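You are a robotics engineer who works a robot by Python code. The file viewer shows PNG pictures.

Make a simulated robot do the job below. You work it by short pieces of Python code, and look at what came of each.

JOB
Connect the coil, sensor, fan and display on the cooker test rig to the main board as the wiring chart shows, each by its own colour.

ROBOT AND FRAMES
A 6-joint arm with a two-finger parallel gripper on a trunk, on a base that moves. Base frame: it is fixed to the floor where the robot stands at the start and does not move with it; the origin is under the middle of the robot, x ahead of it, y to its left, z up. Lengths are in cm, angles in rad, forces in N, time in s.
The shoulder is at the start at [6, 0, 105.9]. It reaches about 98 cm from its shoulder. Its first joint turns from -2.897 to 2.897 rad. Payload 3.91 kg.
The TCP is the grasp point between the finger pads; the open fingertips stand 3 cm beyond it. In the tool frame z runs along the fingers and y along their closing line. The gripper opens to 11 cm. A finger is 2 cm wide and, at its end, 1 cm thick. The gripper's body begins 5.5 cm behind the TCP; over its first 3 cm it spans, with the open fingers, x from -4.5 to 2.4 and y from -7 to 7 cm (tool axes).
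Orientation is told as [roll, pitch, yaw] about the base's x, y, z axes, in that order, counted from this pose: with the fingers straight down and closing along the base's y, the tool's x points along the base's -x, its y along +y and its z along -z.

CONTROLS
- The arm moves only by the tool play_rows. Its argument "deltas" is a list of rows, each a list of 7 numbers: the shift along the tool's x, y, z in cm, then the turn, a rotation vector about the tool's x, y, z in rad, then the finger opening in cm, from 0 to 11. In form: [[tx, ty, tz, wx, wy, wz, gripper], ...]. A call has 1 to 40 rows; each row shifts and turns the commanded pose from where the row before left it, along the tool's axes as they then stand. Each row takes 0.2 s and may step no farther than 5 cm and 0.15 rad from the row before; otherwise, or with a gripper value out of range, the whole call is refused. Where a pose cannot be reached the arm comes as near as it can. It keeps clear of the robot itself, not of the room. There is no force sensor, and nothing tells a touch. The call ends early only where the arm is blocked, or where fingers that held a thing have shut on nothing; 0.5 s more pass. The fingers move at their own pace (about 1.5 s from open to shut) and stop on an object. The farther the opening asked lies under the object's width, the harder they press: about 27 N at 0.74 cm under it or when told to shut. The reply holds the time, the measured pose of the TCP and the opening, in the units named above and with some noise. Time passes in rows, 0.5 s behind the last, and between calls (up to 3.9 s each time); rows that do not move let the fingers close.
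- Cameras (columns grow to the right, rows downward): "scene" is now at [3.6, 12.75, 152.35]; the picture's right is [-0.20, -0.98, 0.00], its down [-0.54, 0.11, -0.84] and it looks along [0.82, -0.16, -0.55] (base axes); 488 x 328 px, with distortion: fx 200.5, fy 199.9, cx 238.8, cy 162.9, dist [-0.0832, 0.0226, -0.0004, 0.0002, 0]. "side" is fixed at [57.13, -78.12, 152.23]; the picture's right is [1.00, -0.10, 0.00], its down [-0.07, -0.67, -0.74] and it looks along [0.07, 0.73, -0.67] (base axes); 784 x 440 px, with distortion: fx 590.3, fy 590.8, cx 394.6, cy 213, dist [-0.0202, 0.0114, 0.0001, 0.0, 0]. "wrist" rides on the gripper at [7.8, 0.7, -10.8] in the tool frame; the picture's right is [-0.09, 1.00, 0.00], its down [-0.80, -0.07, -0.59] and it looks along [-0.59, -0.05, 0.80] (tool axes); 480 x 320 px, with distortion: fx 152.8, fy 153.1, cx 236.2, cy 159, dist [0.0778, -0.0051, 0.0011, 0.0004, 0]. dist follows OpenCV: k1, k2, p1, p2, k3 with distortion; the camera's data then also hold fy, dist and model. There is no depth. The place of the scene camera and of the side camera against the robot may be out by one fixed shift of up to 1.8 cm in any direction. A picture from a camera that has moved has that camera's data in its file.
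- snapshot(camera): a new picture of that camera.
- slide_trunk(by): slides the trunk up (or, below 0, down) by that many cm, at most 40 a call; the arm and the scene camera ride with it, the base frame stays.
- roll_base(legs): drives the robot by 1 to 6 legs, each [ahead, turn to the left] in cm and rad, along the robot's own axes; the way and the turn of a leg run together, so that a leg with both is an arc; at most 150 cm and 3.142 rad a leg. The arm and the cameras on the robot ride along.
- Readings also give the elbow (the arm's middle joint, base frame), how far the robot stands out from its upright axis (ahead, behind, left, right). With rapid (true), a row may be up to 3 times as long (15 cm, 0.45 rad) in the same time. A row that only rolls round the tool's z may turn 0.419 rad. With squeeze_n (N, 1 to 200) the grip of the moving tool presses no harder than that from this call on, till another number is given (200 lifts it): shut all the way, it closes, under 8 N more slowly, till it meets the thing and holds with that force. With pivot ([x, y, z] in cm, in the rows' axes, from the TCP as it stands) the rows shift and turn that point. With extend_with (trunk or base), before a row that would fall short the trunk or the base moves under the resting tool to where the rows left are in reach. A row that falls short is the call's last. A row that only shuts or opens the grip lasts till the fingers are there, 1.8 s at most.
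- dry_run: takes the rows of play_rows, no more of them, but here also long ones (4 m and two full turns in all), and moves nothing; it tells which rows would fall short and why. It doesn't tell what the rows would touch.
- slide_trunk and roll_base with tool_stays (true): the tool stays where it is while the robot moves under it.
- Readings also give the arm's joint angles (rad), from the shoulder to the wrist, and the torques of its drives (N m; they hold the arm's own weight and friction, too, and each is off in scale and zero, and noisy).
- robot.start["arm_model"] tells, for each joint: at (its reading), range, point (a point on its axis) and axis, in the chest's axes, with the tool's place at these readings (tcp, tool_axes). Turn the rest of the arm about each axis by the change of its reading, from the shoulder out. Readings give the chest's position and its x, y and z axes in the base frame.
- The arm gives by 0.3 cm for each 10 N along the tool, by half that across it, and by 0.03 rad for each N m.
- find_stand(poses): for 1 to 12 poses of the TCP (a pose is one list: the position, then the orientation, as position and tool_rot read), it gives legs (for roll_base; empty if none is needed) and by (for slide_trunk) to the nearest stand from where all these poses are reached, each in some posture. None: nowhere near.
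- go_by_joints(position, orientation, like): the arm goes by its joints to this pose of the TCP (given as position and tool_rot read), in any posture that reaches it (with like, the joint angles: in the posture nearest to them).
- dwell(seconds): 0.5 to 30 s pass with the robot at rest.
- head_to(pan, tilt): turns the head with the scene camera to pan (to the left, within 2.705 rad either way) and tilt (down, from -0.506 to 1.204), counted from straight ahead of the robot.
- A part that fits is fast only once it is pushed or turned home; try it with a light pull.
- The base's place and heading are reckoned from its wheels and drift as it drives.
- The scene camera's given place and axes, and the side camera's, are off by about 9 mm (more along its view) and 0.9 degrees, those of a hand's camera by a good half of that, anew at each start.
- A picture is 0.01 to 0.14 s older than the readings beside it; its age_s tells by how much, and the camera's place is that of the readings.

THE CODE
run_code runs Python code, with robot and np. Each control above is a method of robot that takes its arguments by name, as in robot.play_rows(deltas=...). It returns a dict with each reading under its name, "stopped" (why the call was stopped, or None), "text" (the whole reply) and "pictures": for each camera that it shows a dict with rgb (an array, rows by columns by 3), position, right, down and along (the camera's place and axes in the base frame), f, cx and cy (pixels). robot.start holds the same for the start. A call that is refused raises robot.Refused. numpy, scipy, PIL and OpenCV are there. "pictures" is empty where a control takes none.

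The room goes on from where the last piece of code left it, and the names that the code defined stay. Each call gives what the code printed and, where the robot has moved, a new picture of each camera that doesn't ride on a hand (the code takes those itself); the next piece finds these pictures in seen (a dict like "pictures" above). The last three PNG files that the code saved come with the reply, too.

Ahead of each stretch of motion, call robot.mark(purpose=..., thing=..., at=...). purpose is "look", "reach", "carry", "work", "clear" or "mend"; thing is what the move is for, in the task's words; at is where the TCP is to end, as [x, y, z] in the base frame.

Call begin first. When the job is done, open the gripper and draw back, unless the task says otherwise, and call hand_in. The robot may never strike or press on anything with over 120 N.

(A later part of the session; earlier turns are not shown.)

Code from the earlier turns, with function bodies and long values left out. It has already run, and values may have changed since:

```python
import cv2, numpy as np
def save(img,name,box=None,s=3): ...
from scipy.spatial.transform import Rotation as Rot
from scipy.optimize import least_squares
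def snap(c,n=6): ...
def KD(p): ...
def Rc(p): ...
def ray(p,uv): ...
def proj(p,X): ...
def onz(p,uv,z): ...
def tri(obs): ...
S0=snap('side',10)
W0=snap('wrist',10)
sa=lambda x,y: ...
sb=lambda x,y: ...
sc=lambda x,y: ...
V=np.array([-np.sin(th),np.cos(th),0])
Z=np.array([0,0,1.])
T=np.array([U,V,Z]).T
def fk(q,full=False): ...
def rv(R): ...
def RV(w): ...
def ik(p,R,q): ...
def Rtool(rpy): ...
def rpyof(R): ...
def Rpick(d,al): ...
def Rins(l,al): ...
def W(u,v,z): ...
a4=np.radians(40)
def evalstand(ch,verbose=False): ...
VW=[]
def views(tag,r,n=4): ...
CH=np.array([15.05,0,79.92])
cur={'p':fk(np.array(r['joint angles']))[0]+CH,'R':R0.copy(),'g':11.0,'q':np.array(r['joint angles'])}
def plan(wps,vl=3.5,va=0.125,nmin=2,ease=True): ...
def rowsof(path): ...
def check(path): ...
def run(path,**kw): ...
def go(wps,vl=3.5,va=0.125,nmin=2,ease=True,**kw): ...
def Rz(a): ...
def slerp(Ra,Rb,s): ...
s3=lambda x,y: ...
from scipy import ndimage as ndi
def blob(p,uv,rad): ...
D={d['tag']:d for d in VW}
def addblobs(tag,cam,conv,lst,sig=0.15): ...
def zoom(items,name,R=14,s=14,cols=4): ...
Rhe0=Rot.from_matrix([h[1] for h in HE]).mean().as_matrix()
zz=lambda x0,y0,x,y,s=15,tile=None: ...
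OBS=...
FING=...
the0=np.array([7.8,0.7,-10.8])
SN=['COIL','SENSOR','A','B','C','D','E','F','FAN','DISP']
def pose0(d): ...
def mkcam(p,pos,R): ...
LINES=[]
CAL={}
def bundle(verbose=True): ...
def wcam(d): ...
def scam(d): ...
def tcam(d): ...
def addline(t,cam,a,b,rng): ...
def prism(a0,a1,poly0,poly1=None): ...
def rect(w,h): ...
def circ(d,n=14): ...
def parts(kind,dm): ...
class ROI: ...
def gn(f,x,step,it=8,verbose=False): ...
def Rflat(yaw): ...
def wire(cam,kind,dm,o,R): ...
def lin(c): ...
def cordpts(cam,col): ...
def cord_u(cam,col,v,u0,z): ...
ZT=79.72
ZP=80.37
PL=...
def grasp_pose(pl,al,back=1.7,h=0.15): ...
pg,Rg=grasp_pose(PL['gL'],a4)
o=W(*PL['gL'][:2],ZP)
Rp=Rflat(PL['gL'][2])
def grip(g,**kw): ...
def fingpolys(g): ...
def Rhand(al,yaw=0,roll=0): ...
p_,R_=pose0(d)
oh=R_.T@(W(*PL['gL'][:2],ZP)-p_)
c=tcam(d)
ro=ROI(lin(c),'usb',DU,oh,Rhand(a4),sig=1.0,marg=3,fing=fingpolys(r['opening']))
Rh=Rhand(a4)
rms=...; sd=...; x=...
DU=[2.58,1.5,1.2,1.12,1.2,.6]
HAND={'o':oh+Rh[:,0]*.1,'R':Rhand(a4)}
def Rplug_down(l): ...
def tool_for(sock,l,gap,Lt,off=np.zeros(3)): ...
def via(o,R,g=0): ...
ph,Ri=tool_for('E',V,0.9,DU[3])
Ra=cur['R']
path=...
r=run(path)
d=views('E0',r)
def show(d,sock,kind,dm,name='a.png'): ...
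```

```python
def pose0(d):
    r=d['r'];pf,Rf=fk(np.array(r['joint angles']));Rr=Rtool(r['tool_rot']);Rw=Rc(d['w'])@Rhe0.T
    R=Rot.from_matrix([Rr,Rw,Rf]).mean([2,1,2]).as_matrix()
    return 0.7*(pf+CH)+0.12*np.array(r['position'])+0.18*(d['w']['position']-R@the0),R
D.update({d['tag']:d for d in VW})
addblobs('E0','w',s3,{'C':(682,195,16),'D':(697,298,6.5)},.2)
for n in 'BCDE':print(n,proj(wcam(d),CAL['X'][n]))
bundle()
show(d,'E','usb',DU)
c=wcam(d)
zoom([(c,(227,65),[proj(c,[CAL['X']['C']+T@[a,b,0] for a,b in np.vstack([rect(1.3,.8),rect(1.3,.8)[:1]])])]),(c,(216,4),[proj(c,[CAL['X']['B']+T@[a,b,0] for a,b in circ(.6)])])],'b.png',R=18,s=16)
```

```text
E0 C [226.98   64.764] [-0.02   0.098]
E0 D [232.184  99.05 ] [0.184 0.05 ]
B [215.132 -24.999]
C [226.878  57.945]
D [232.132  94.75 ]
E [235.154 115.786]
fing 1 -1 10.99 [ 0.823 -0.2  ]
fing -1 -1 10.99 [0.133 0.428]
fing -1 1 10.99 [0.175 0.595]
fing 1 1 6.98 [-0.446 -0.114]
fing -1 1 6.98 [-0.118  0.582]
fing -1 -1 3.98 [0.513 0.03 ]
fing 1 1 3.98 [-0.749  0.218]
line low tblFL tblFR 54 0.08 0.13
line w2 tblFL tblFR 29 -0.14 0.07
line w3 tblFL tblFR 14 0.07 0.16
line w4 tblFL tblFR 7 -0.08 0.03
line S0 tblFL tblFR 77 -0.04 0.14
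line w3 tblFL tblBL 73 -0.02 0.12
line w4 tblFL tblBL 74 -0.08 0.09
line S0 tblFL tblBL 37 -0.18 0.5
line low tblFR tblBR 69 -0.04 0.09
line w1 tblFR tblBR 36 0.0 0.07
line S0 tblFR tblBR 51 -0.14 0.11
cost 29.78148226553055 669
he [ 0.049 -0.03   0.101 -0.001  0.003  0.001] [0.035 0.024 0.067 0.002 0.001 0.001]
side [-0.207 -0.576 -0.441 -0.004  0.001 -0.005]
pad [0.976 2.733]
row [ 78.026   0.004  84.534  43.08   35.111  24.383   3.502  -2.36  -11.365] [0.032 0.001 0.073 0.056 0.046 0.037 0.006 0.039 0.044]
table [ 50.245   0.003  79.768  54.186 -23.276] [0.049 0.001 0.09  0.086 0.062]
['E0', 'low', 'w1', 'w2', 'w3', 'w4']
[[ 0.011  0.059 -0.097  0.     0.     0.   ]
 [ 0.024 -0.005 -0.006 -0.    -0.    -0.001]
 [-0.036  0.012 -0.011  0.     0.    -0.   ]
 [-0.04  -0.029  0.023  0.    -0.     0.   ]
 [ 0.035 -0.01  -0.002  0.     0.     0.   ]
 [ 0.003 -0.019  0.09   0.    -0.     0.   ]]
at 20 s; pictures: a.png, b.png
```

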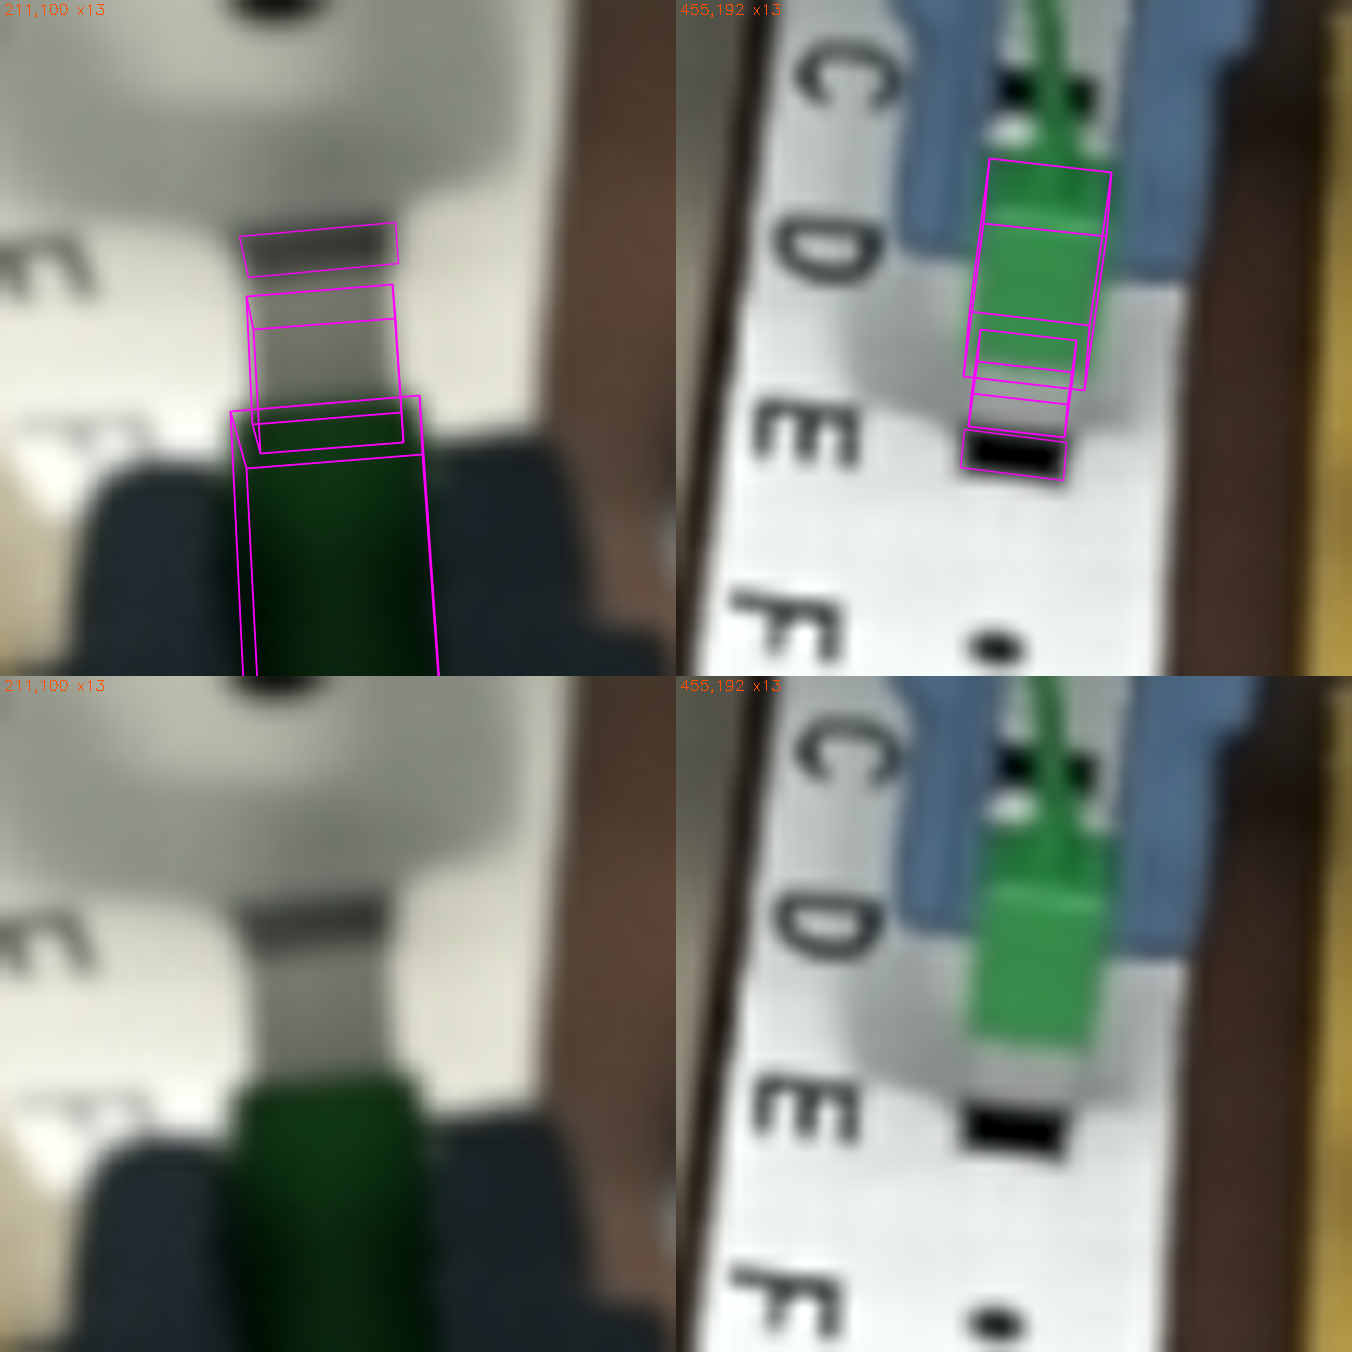

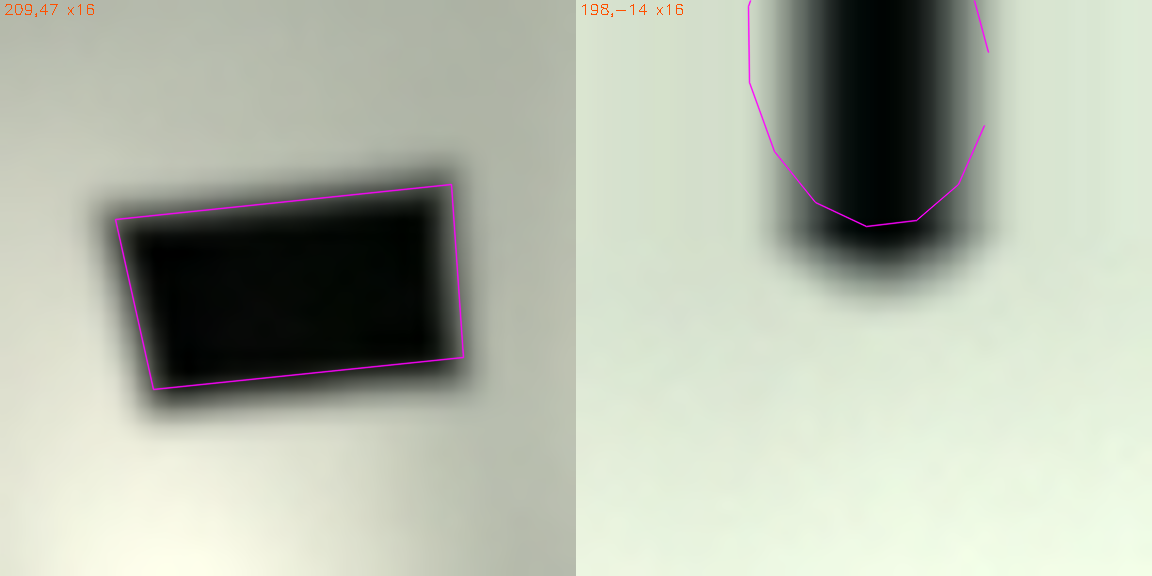

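```python
import inspect
EXTRA={'Bfar':('B',[0,-.27,0])}
TOBS=[]  # tool-fixed points seen by the side camera
def bundle(verbose=True,sp=.09):
    D.update({d['tag']:d for d in VW})
    tags=sorted({o[0] for o in OBS if o[1]=='w'});P0={t:pose0(D[t]) for t in tags}
    def unpack(x):
        c={'the':the0+x[0:3],'Rhe':Rhe0@RV(x[3:6]),'side':mkcam(S0,S0['position']+x[6:9],Rc(S0)@RV(x[9:12])),'pad':x[12:14]}
        u0,yaw,zs=x[14:17];vs=[x[17],x[18]]+[x[19]-i*x[20] for i in range(6)]+[x[21],x[22]]
        X={n:W(u0-yaw*(v-15),v,zs) for n,v in zip(SN,vs)}
        for k,(n,o) in EXTRA.items():X[k]=X[n]+W(*o)
        ut,yt,zt,vl,vr=x[23:28];X['tblFL']=W(ut-yt*(vl-15),vl,zt);X['tblFR']=W(ut-yt*(vr-15),vr,zt);X['tblBL']=X['tblFL']+W(45,45*yt,0);X['tblBR']=X['tblFR']+W(45,45*yt,0)
        c['X']=X;c['cam']={};c['pose']={}
        for i,t in enumerate(tags):
            e=x[28+6*i:34+6*i];p=P0[t][0]+e[:3];R=P0[t][1]@RV(e[3:]);c['pose'][t]=(p,R);c['cam'][t]=mkcam(D[t]['w'],p+R@c['the'],R@c['Rhe'])
        c['tc']=mkcam(W0,c['the'],c['Rhe'])
        return c
    def res(x,show=False):
        c=unpack(x);o=[]
        for t,cam,n,uv,sg in OBS:
            e=proj(c['cam'][t] if cam=='w' else c['side'],c['X'][n])-uv;o+=list(e/sg)
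            if show and np.abs(e/sg).max()>1.5:print(t,n,e)
        for (sx,sy),g,uv in FING:
            e=proj(c['tc'],[sx*c['pad'][0],sy*(g/2+.03),c['pad'][1]])-uv;o+=list(e/[.3,.4 if sx>0 else 1])
            if show and np.abs(e).max()>.6:print('fing',sx,sy,g,e)
        for t,cam,(a,b),uvs in LINES:
            cc=c['cam'][t] if cam=='w' else c['side'];n=np.cross(c['X'][a]-cc['position'],c['X'][b]-cc['position']);n/=np.linalg.norm(n)
            e=uvs@(Rc(cc).T@n)*cc['f'];o+=list(e/.3/np.sqrt(len(e)/2))
        o+=list(x[0:3]/.4)+list(x[3:6]/.008)+list(x[6:9]/1.2)+list(x[9:12]/.015)+[(x[12]-.95)/.06,(x[13]-2.92)/.06,(x[20]-3.5)/.004]
        o+=list((x[28:].reshape(-1,6)/[sp,sp,sp,.0015,.0015,.0015]).ravel())
        return np.array(o)
    x=np.r_[CAL['x'][:28],np.zeros(6*len(tags))]
    for i,t in enumerate(tags):
        if t in CAL.get('e',{}):x[28+6*i:34+6*i]=CAL['e'][t]
    s=least_squares(res,x,loss='soft_l1',f_scale=2,x_scale='jac',ftol=1e-4,max_nfev=25);x=s.x;sd=np.sqrt(np.diag(np.linalg.inv(s.jac.T@s.jac)))
    CAL.update(unpack(x));CAL['x']=x;CAL['e']=dict(zip(tags,x[28:].reshape(-1,6)))
    if verbose:
        res(x,True);print('cost',s.cost,len(s.fun));print('he',x[:6],sd[:6]);print('side',x[6:12],'pad',x[12:14]);print('row',x[14:23],sd[14:23]);print('table',x[23:28],sd[23:28])
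        for t in tags:print(t,CAL['e'][t][:3]@T,CAL['e'][t][3:])
OBS.append(('E0','w','Bfar',zz(198,-14,885-576,272,16),.6))
bundle()
def tpose(d): return CAL['pose'][d['tag']] if d['tag'] in CAL['pose'] else pose0(d)
def show(d,sock,kind,dm,name='a.png'):
    p_,R_=tpose(d);o=p_+R_@HAND['o'];Rp=R_@HAND['R'];X=CAL['X'][sock]
    hole=np.array([X+T@[a,b,0] for a,b in np.vstack([rect(1.32,.9),rect(1.32,.9)[:1]])]) if kind=='usb' else X
    c=wcam(d);s=scam(d)
    zoom([(c,(237,132),wire(c,kind,dm,o,Rp)+[proj(c,hole)]),(s,proj(s,o),wire(s,kind,dm,o,Rp)+[proj(s,hole)]),(c,(237,132)),(s,proj(s,o))],name,R=28,s=12,cols=2)
p_,R_=tpose(d);c=wcam(d);s=scam(d)
def hp(x): return HAND['o']+HAND['R']@x[:3],HAND['R']@RV([0,x[3],0])
def wp(x): o,R=hp(x);return p_+R_@o,R_@R
fp=[p_+f@R_.T for f in fingpolys(1.5)]
fs=[p_+(f*[-1,1,1])@R_.T for f in fingpolys(1.5)]
x=np.r_[0,0,0,0,DU[0],DU[2],DU[3]]
for rep in range(2):
    r1=ROI(c,'usb',DU,*wp(x),sig=1.,marg=2,fing=fp,grid=4);r2=ROI(s,'usb',DU,*wp(x),sig=.65,marg=2,fing=fs,grid=4)
    dmx=lambda x:[x[4],1.5,x[5],x[6],1.2,.7]
    x,rms,sd=gn(lambda x:np.r_[r1.res('usb',dmx(x),*wp(x)),.5*r2.res('usb',dmx(x),*wp(x)),x[3]/.02*5,(x[6]-1.12)/.05*5],x,.01);print(x,rms,sd)
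o,Rp=wp(x);print('front',(o-CAL['X']['E'])@T,'tip',(o+Rp[:,0]*x[6]-CAL['X']['E'])@T)
H0=dict(HAND);HAND['o'],HAND['R']=hp(x)
show(d,'E','usb',dmx(x))
```

```text
E0 C [0.001 0.389]
E0 Bfar [ 0.474 -1.653]
fing 1 -1 10.99 [ 0.83  -0.204]
cost 28.105849010148628 672
he [ 0.061 -0.015  0.129 -0.     0.002  0.001] [0.037 0.027 0.069 0.002 0.001 0.001]
side [-0.211 -0.595 -0.541 -0.003  0.001 -0.003] pad [0.968 2.843]
row [ 78.007   0.003  84.472  43.088  35.113  24.373   3.501  -2.372 -11.378] [0.048 0.002 0.079 0.064 0.057 0.05  0.004 0.053 0.058]
table [ 50.217   0.002  79.744  54.21  -23.263] [0.061 0.002 0.095 0.091 0.08 ]
E0 [-0.02   0.196 -0.008] [0. 0. 0.]
low [ 0.029  0.007 -0.015] [-0.001 -0.    -0.001]
w1 [-0.051 -0.    -0.019] [0. 0. 0.]
w2 [-0.027 -0.065  0.011] [-0. -0.  0.]
w3 [ 0.05  -0.033 -0.028] [0.    0.    0.001]
w4 [ 0.003 -0.048  0.065] [ 0. -0. -0.]
[-0.082 -0.009 -0.123  0.031  2.536  1.349  1.146] 3.0569960517105907 [0.017 0.006 0.027 0.015 0.021 0.055 0.036]
[-0.096 -0.007 -0.11   0.025  2.52   1.383  1.163] 3.107407028202866 [0.016 0.006 0.027 0.015 0.021 0.056 0.038]
front [-0.008  0.205  1.847] tip [-0.004  0.178  0.684]
at 20 s; pictures: a.png
```

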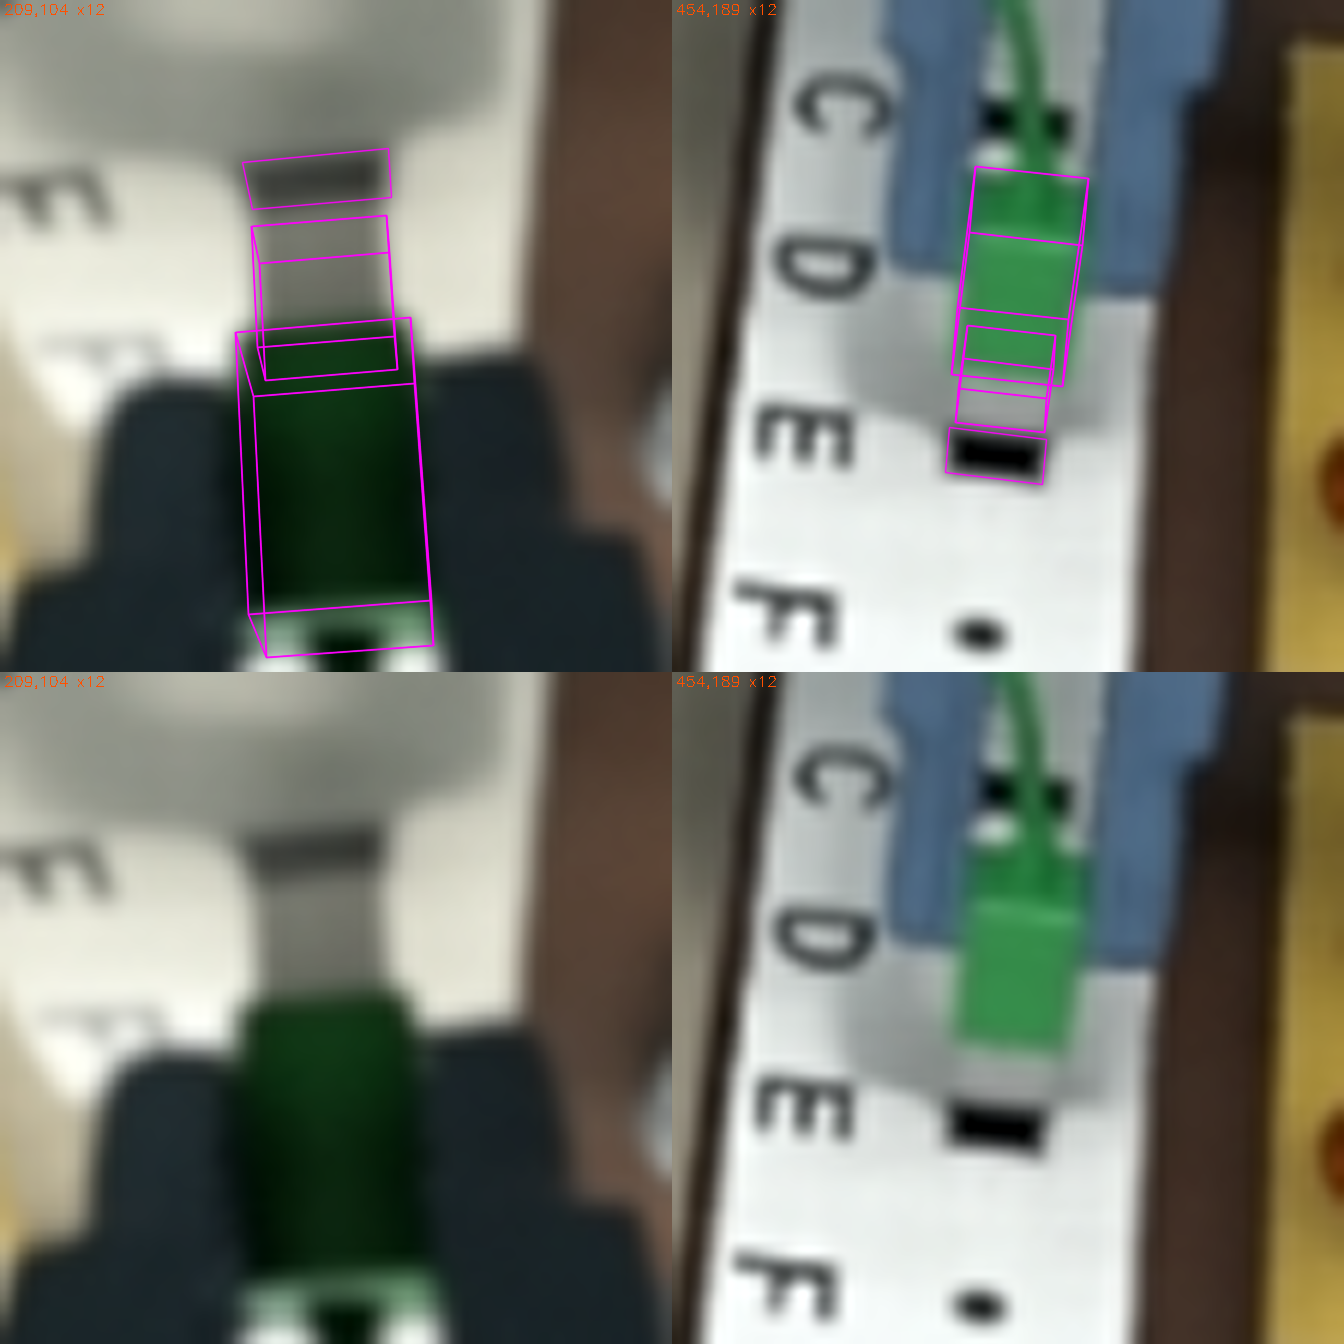

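```python
print(proj(s,[p_+R_@np.array([sx,sy,3]) for sx in(1,-1) for sy in(-1.25,1.25)]),zz(454,189,915-672,273,12),zz(454,189,1120-672,297,12))
DU=[2.54,1.5,1.36,1.15,1.2,.7]
HAND['R']=H0['R']@RV([0,.012,0])
robot.mark(purpose='work',thing='green plug into socket E',at=list(cur['p']+W(0,-.16,-1.95)))
r=go([(cur['p']+W(0,-.16,-.55),cur['R'],0)],vl=.5);d=views('E1',r);D[d['tag']]=d
def autoblobs(d,names,sig=.2):
    c=wcam(d);D[d['tag']]=d
    for n in names:
        X=CAL['X'][n];m=proj(c,X);sh=rect(1.32,.9) if n in('A','C','E','FAN','DISP') else circ(.6)
        uv=proj(c,[X+W(a,b,0) for a,b in sh]);rad=np.linalg.norm(uv-m,axis=1).max()+2.5
        M=cv2.moments(uv.astype(np.float32));bias=np.array([M['m10'],M['m01']])/M['m00']-m
        b=blob(d['w'],m,rad)-bias;print(n,m,b-m);OBS.append((d['tag'],'w',n,b,sig))
OBS=[o for o in OBS if not(o[0]=='E0' and o[2] in'CD')];autoblobs(D['E0'],'CD');EXTRA['Bfar']=('B',[0,-.3,0])
autoblobs(d,'CD');bundle()
def fithand(d,kind,dm,sock,side=True,g=1.5,pn=.08,pp=.03):
    p_,R_=tpose(d);c=wcam(d);s=scam(d)
    def hp(x): return HAND['o']+HAND['R']@x[:3],HAND['R']@RV([0,x[3],0])
    def wp(x): o,R=hp(x);return p_+R_@o,R_@R
    fp=[p_+f@R_.T for f in fingpolys(g)];fs=[p_+(f*[-1,1,1])@R_.T for f in fingpolys(g)];x=np.zeros(4)
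    for rep in range(2):
        ros=[(ROI(c,kind,dm,*wp(x),sig=1.,marg=2,fing=fp,grid=4),1)]+([(ROI(s,kind,dm,*wp(x),sig=.65,marg=2,fing=fs,grid=4),.5)] if side else [])
        x,rms,sd=gn(lambda x:np.r_[np.concatenate([w*ro.res(kind,dm,*wp(x)) for ro,w in ros]),x[3]/pp*15,(x[2]+1.7*x[3])/pn*15],x,.01)
    print('hand fit',x,rms,sd);o,Rp=wp(x);Lt=dm[3] if kind=='usb' else dm[2]
    tip=(o+Rp[:,0]*Lt-CAL['X'][sock])@T;print('front',(o-CAL['X'][sock])@T,'tip',tip)
    return hp(x),tip
h,tip=fithand(d,'usb',DU,'E');show(d,'E','usb',DU)
```

```text
[[474.657 209.615]
 [490.007 211.314]
 [474.737 210.04 ]
 [490.409 211.775]] [473.792 211.292] [490.875 213.292]
rows 3 chk (0.44, 1.56, 0.01) t 20.3 stopped None open 1.47 cmd uvz [78.076 12.521 89.219] 
  read-cmd [0.181 0.01  0.221] fk-cmd [ 0.014  0.121 -0.053] rot [ 0.001 -0.003 -0.003] fkrot [ 0.003 -0.003 -0.001] 
  chest [15.05, -0.01, 79.95] [-22.4, 38.6] tq [0.6, -22.0, 0.38, -8.6, -0.9, 0.21, -0.08]
C [226.981  65.153] [0.01  0.016]
D [232.074  98.867] [0.144 0.226]
C [224.697  68.261] [1.726 2.157]
D [230.536 102.124] [1.499 1.297]
fing 1 -1 10.99 [ 0.868 -0.222]
cost 25.71156528302039 682
he [ 0.079 -0.013  0.105 -0.002  0.002  0.001] [0.037 0.026 0.066 0.002 0.001 0.001]
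side [-0.162 -0.612 -0.458 -0.004  0.001 -0.003] pad [0.968 2.818]
row [ 78.03    0.004  84.52   43.069  35.097  24.362   3.501  -2.38  -11.387] [0.043 0.002 0.07  0.059 0.052 0.046 0.004 0.05  0.055]
table [ 50.238   0.003  79.787  54.172 -23.284] [0.059 0.002 0.089 0.087 0.078]
E0 [ 0.001  0.138 -0.015] [0. 0. 0.]
E1 [-0.077  0.056 -0.05 ] [ 0. -0.  0.]
low [ 0.037 -0.004 -0.013] [-0.001 -0.    -0.001]
w1 [-0.03  -0.008 -0.005] [0. 0. 0.]
w2 [-0.011 -0.07   0.022] [-0. -0.  0.]
w3 [ 0.059 -0.035 -0.013] [0.    0.001 0.001]
w4 [ 0.013 -0.05   0.082] [ 0. -0. -0.]
hand fit [-0.064  0.005  0.176  0.012] 3.258905472009122 [0.011 0.005 0.021 0.01 ]
front [0.018 0.14  1.302] tip [0.022 0.114 0.152]
at 20 s; pictures: scene, side, a.png
```

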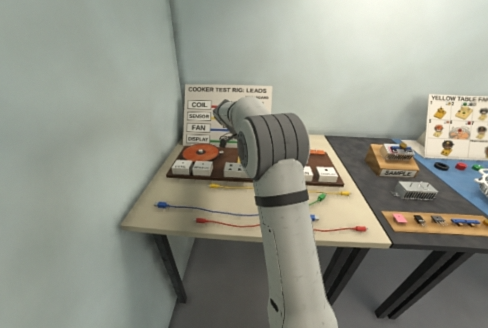

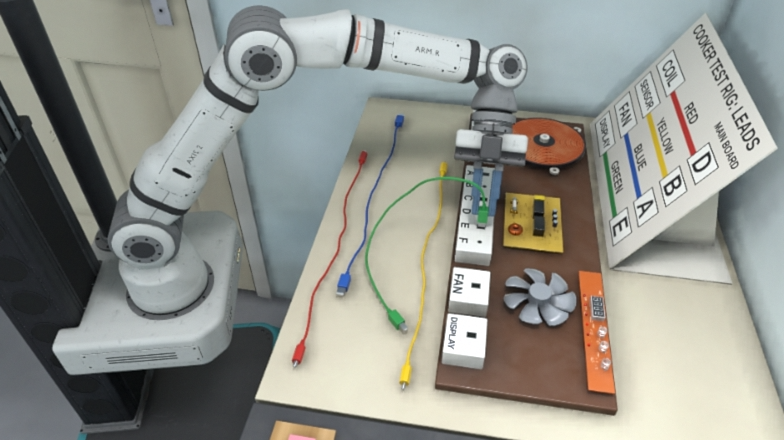

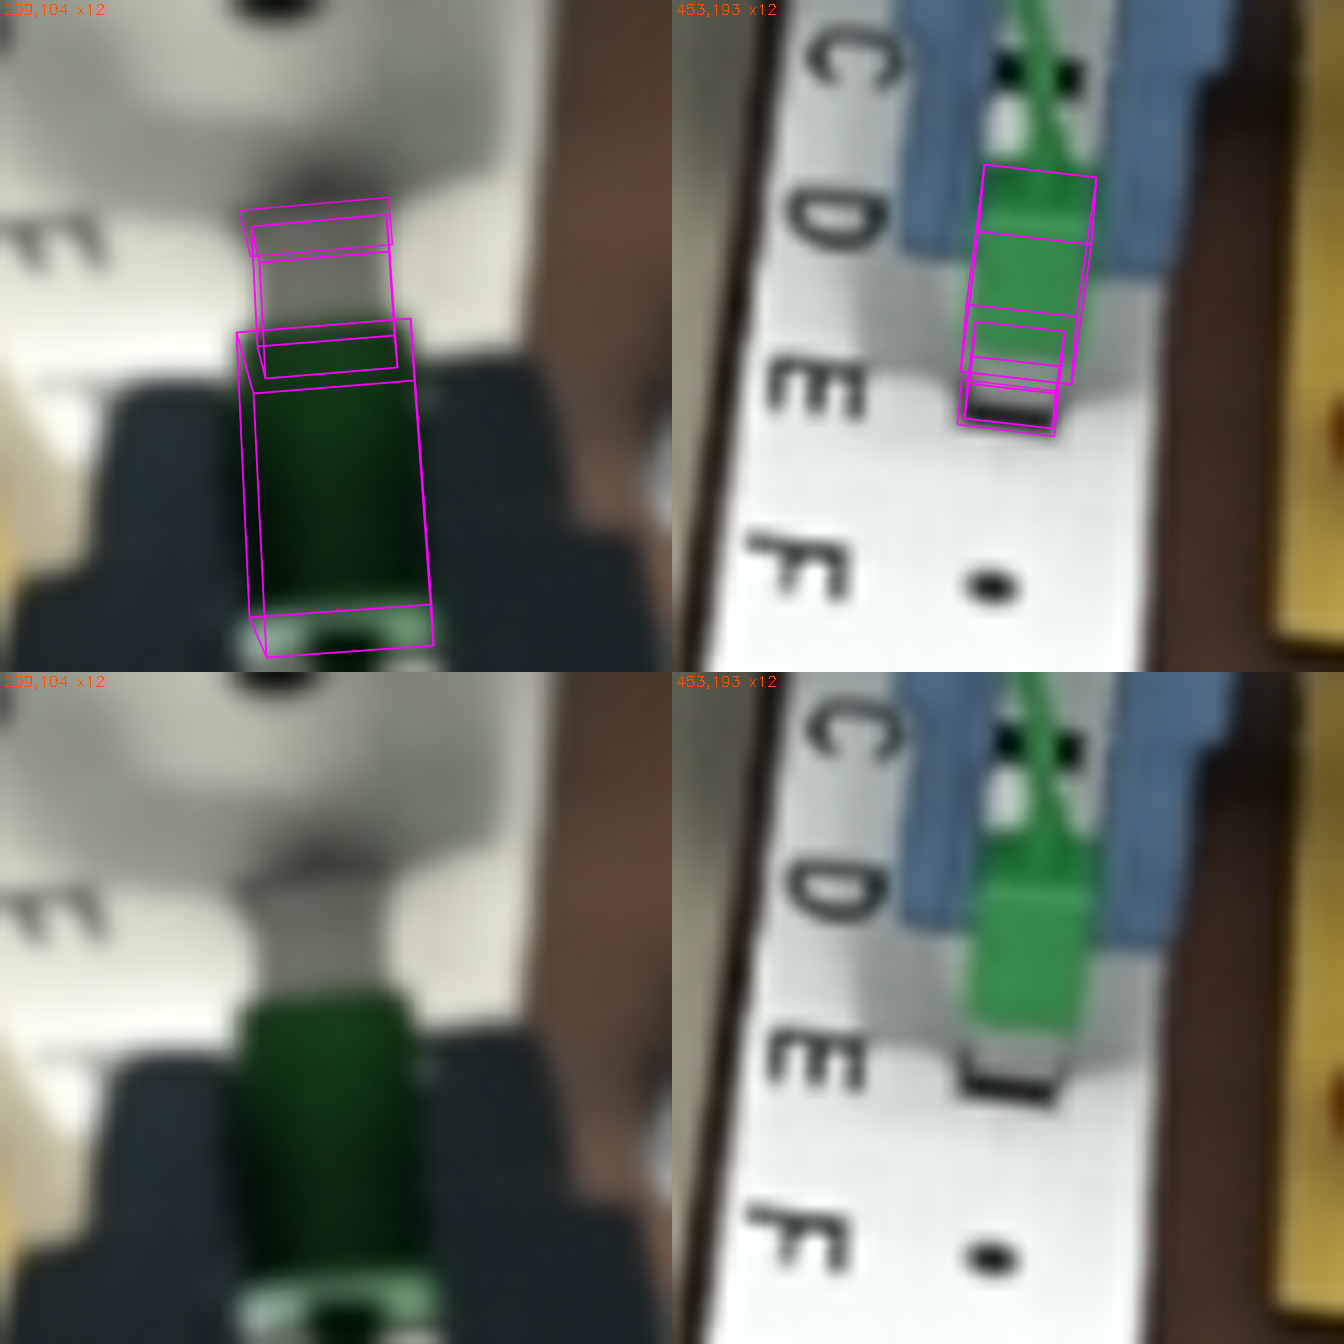

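```python
def prof(cam,X,ks):
    out=[]
    for k in ks:
        uv=proj(cam,[X+W(a,0,k) for a in np.linspace(-.35,.35,7)]);out.append(ndi.map_coordinates(cam['f32'][...,0],[uv[:,1],uv[:,0]],order=3).mean())
    return np.array(out)
ks=np.arange(-1,1.6,.1)
tab=[prof(cm,CAL['X']['E'],ks) for cm in (CAL['side'],scam(D['E0']),scam(D['E1']),wcam(D['E0']),wcam(D['E1']))]
print(np.c_[ks,np.array(tab).T].round(1))
for cm in (CAL['side'],wcam(D['E0']),wcam(D['E1'])):
    e=(cm['position']-CAL['X']['E'])@T;print(e,e[2]/abs(e[1]))
```

```text
[[ -1.  249.3 230.5 217.1 125.1 120.4]
 [ -0.9 250.5 229.3 213.6 122.4 111. ]
 [ -0.8 252.7 228.5 211.7 120.9 102.7]
 [ -0.7 251.5 224.8 208.6 120.5  94.8]
 [ -0.6 235.6 208.6 193.7 120.8  86.6]
 [ -0.5 196.1 172.6 158.1 120.   78.9]
 [ -0.4 141.5 123.6 110.  115.   72.7]
 [ -0.3  89.6  75.2  67.9 102.2  70.8]
 [ -0.2  51.4  37.   46.7  83.7  77.1]
 [ -0.1  29.6  13.5  52.   69.9  87.9]
 [ -0.   24.7   6.6  78.9  67.6  94.9]
 [  0.1  35.4  13.6 110.1  75.4  97. ]
 [  0.2  60.3  30.4 130.1  90.9  98.2]
 [  0.3  98.7  55.1 137.6 107.6 100.7]
 [  0.4 148.1  86.1 138.9 117.7 103.4]
 [  0.5 197.5 117.5 138.5 120.6 104.9]
 [  0.6 231.6 140.7 137.2 119.8 104.9]
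 [  0.7 245.3 152.1 133.8 118.7 102.4]
 [  0.8 247.2 155.8 125.4 117.3  93. ]
 [  0.9 245.9 156.4 110.8 115.3  73.6]
 [  1.  244.5 155.8  93.9 113.   50.3]
 [  1.1 243.7 154.4  80.  110.5  34.7]
 [  1.2 243.4 150.7  70.8 105.4  29.8]
 [  1.3 243.3 142.1  65.8  92.2  28.9]
 [  1.4 243.1 127.8  63.5  69.7  28.1]
 [  1.5 242.7 110.   62.9  46.8  26.8]]
[ -2.326 -71.272  67.253] 0.9436032114089414
[ 0.609 15.431  8.328] 0.5397265151469185
[ 0.646 15.236  7.778] 0.5104756042136445
at 20 s; pictures: none, as the robot has not moved
```

```python
p0=cur['p'].copy();R=cur['R']
r=run([(p0+W(-.02,-.12,-.02),R,0),(p0+W(-.02,-.18,-.08),R,0),(p0+W(-.02,-.18,-.3),R,0),(p0+W(-.02,-.18,-.55),R,0),(p0+W(-.02,-.18,-.75),R,0)]);d=views('E2',r)
autoblobs(d,'CD');bundle(False);print(CAL['e']['E2'][:3]@T,(tpose(d)[0]-tpose(D['E1'])[0])@T)
h,tip=fithand(d,'usb',DU,'E');show(d,'E','usb',DU)
```

```text
rows 5 chk (0.45, 1.54, 0.0) t 21.7 stopped None open 1.47 cmd uvz [78.056 12.341 88.469] 
  read-cmd [ 0.054 -0.068  0.191] fk-cmd [-0.041 -0.013  0.075] rot [ 0.    -0.003 -0.003] fkrot [ 0.    -0.003 -0.004] 
  chest [15.02, -0.01, 79.95] [-22.4, 38.6] tq [0.16, -20.34, 0.24, -7.74, -0.48, -0.07, -0.04]
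C [226.618  74.189] [0.563 1.875]
D [232.181 107.281] [0.566 0.931]
[-0.02   0.072 -0.025] [-0.056 -0.245 -0.62 ]
hand fit [ 0.038  0.013 -0.126 -0.001] 3.249415297552154 [0.011 0.007 0.025 0.01 ]
front [-0.048 -0.428  0.573] tip [-0.044 -0.44  -0.577]
at 22 s; pictures: scene, side, a.png
```

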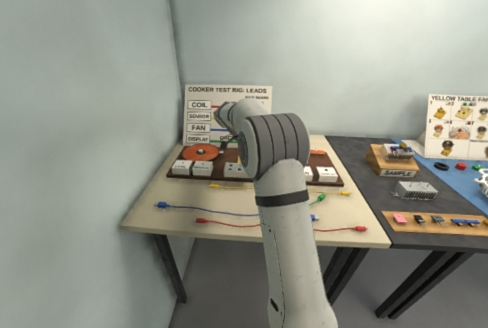

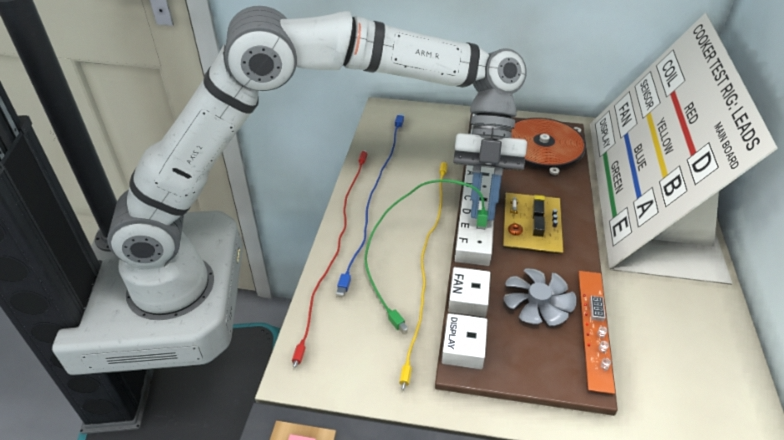

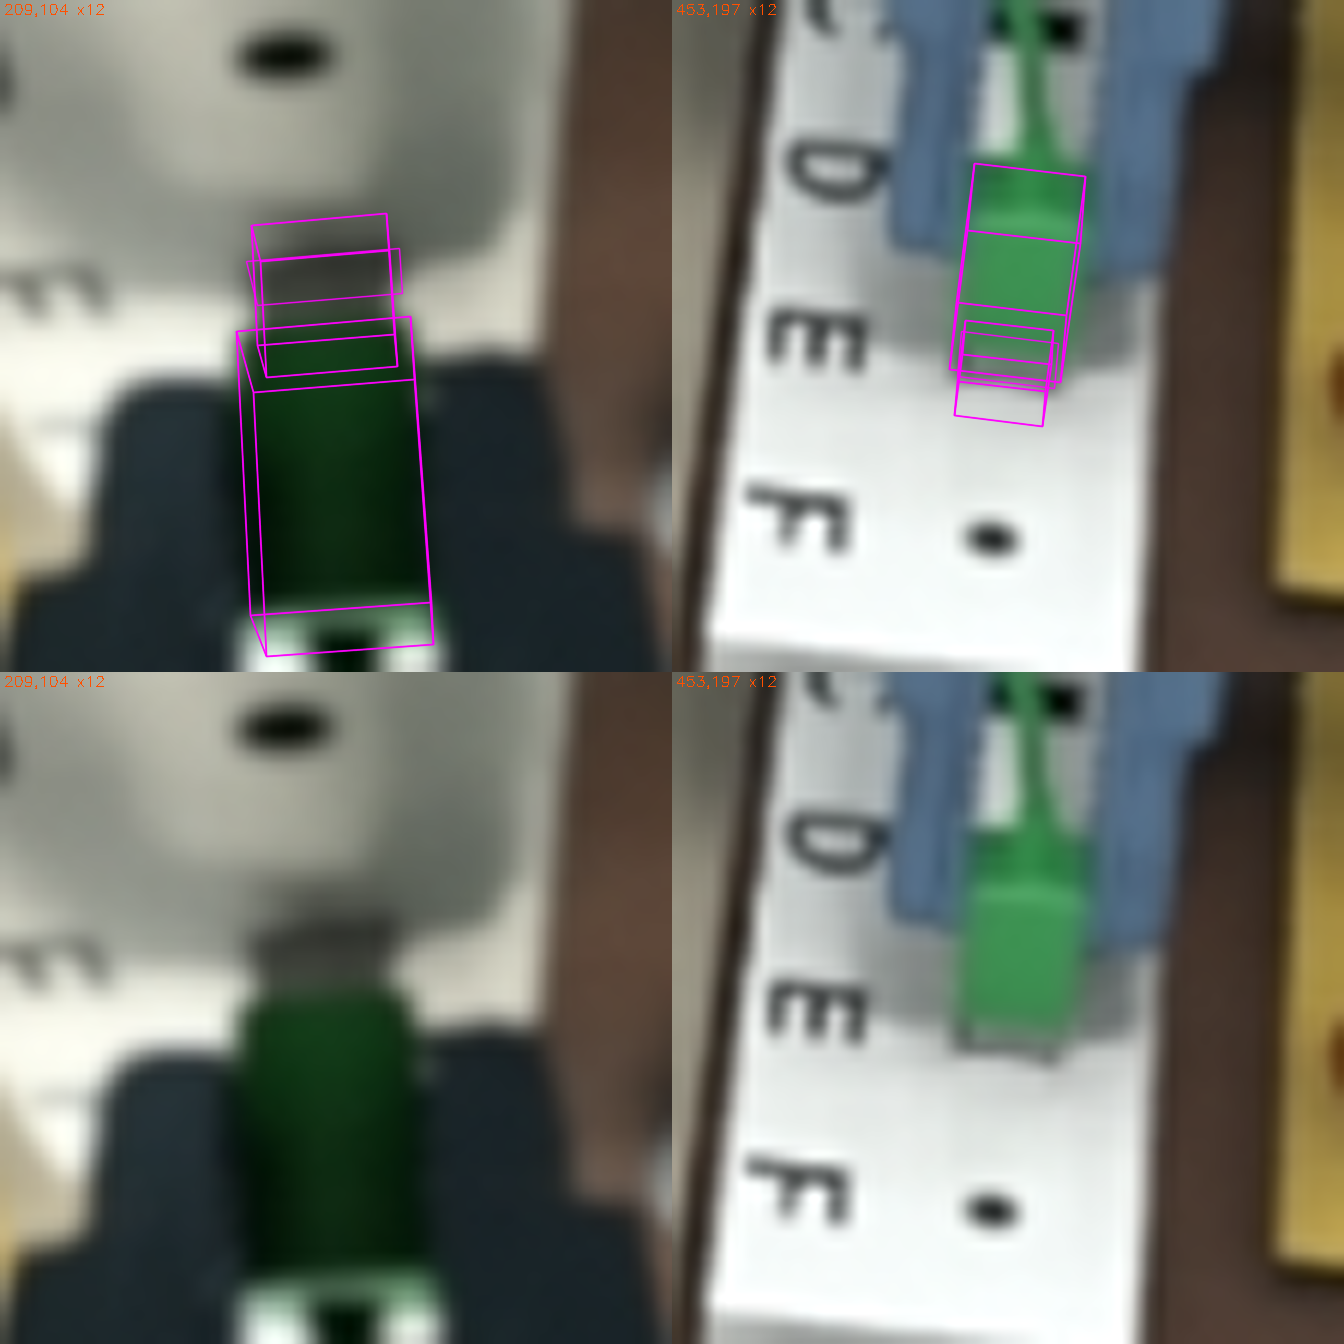

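```python
HAND['o']=HAND['o']+HAND['R']@[-.06,0,.18]
p0=cur['p'].copy();R=cur['R']
r=run([(p0-Z*z,R,0) for z in(.25,.5,.75,.9,1.0)]);d=views('E3',r)
def force(r,rb):
    q=np.array(r['joint angles']);pp,RR,ps,axs=fk(q,True);J=np.cross(axs,pp+RR@HAND['o']-ps)
    w=np.array([1/.6,1/.6,0,1/.4,1/.2,1/.15,1/.1]);return np.linalg.lstsq(J*w[:,None],(np.array(r['joint torques'])-rb['joint torques'])*w*100,rcond=None)[0]@T
print('force',force(r,D['E1']['r']))
autoblobs(d,'CD');bundle(False);p_,R_=tpose(d);print('front',(p_+R_@HAND['o']-CAL['X']['E'])@T)
show(d,'E','usb',DU)
```

```text
rows 5 chk (0.47, 1.52, 0.0) t 22.9 stopped None open 1.47 cmd uvz [78.056 12.341 87.469] 
  read-cmd [-0.037  0.001  0.491] fk-cmd [-0.015  0.02   0.332] rot [-0.004 -0.007 -0.001] fkrot [-0.005 -0.005 -0.002] 
  chest [14.99, 0.0, 79.95] [-22.4, 38.6] tq [1.84, -16.52, 0.5, -5.12, 0.44, -0.27, -0.13]
force [ -0.517  -1.559 -10.331]
C [227.367  85.526] [0.605 1.303]
D [232.69 115.49] [0.74  0.675]
front [-0.042 -0.156 -0.061]
at 23 s; pictures: scene, side, a.png
```

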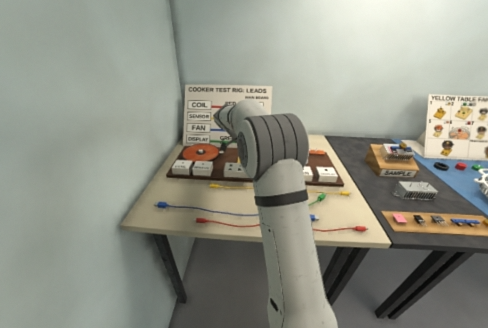

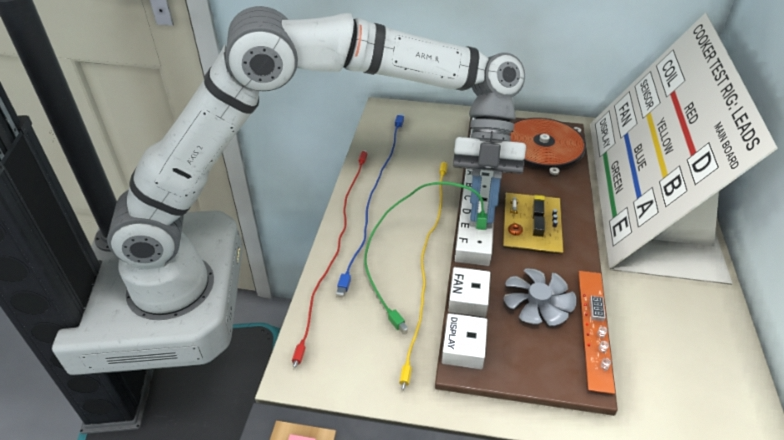

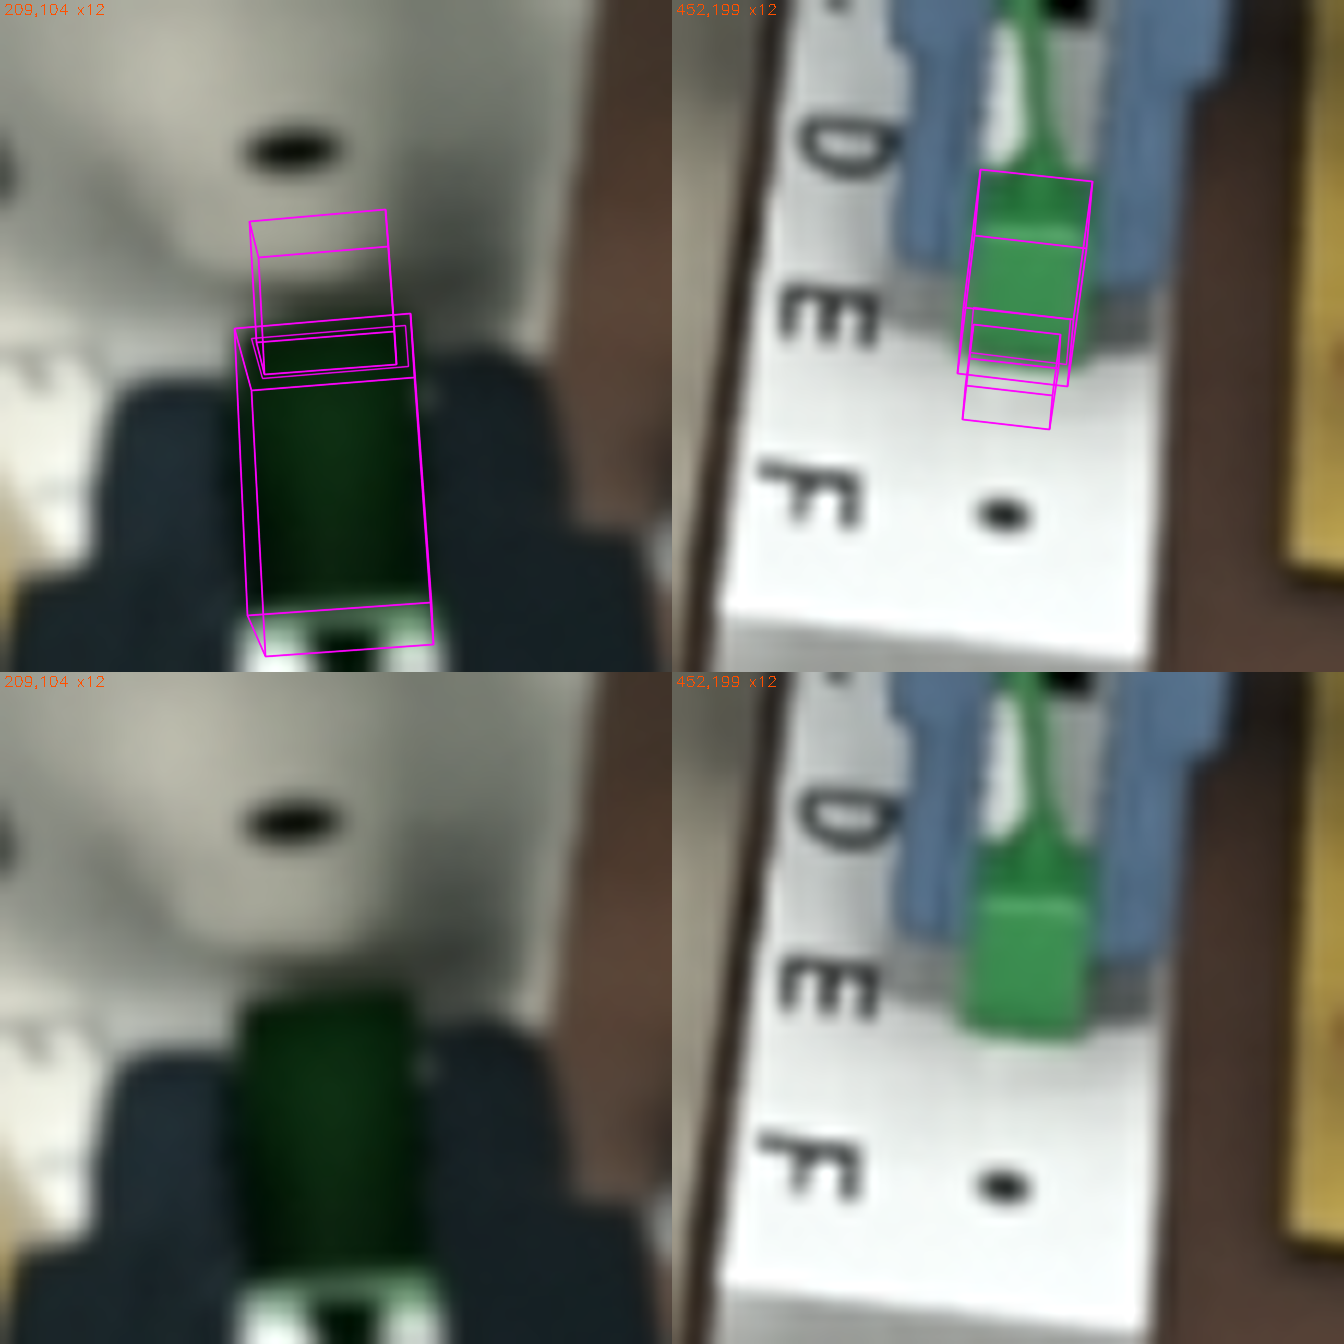

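```python
p0=cur['p'].copy();R=cur['R']
def shift(a,b,box):
    A=a['f32'].mean(2).astype(np.float32);B=b['f32'].mean(2).astype(np.float32);x0,y0,x1,y1=box
    M=np.array([[1,0,x0],[0,1,y0]],np.float32)
    cc,M=cv2.findTransformECC(A[y0:y1,x0:x1],B,M,cv2.MOTION_TRANSLATION,(3,100,1e-5),None,1);return M[:,2]-[x0,y0],round(cc,3)
r=run([(p0-Z*z,R,0) for z in(.15,.3)]);d=views('E4',r);D[d['tag']]=d
print('force',force(r,D['E1']['r']),'side shift',shift(D['E3']['s'],d['s'],(475,212,487,232)),'hole D',blob(d['w'],(232.7,115.5),6))
r=run([(p0+Z*z,R,0) for z in(0,.25,.42,.5)]);d=views('E5',r);D[d['tag']]=d
print('force',force(r,D['E1']['r']),'side shift',shift(D['E3']['s'],d['s'],(475,212,487,232)),'hole D',blob(d['w'],(232.7,115.5),6))
zoom([(D[t][c],m) for c,m in(('w',(237,132)),('s',(480,224))) for t in('E3','E4','E5')],'a.png',R=24,s=10,cols=3)
```

```text
rows 2 chk (0.49, 1.51, 0.01) t 23.6 stopped None open 1.47 cmd uvz [78.056 12.341 87.169] 
  read-cmd [-0.033  0.023  0.771] fk-cmd [0.022 0.101 0.63 ] rot [-0.008 -0.007 -0.002] fkrot [-0.009 -0.006 -0.   ] 
  chest [15.05, 0.05, 79.93] [-22.4, 38.6] tq [-0.76, -12.95, 0.56, -4.76, 1.45, -0.52, -0.11]
force [ -1.147   1.925 -14.004] side shift (array([-0.06,  0.  ]), 0.999) hole D [233.539 116.334]
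rows 4 chk (0.48, 1.52, 0.01) t 24.5 stopped None open 1.47 cmd uvz [78.056 12.341 87.969] 
  read-cmd [-0.003 -0.011 -0.019] fk-cmd [-0.016 -0.001 -0.125] rot [-0.002  0.001 -0.001] fkrot [-0.001  0.003 -0.002] 
  chest [15.09, -0.03, 79.98] [-22.4, 38.6] tq [0.86, -21.83, 0.47, -8.49, -0.61, 0.05, -0.17]
force [ 0.204  0.356 -0.806] side shift (array([0.073, 0.073]), 0.997) hole D [233.361 116.171]
at 25 s; pictures: scene, side, a.png
```

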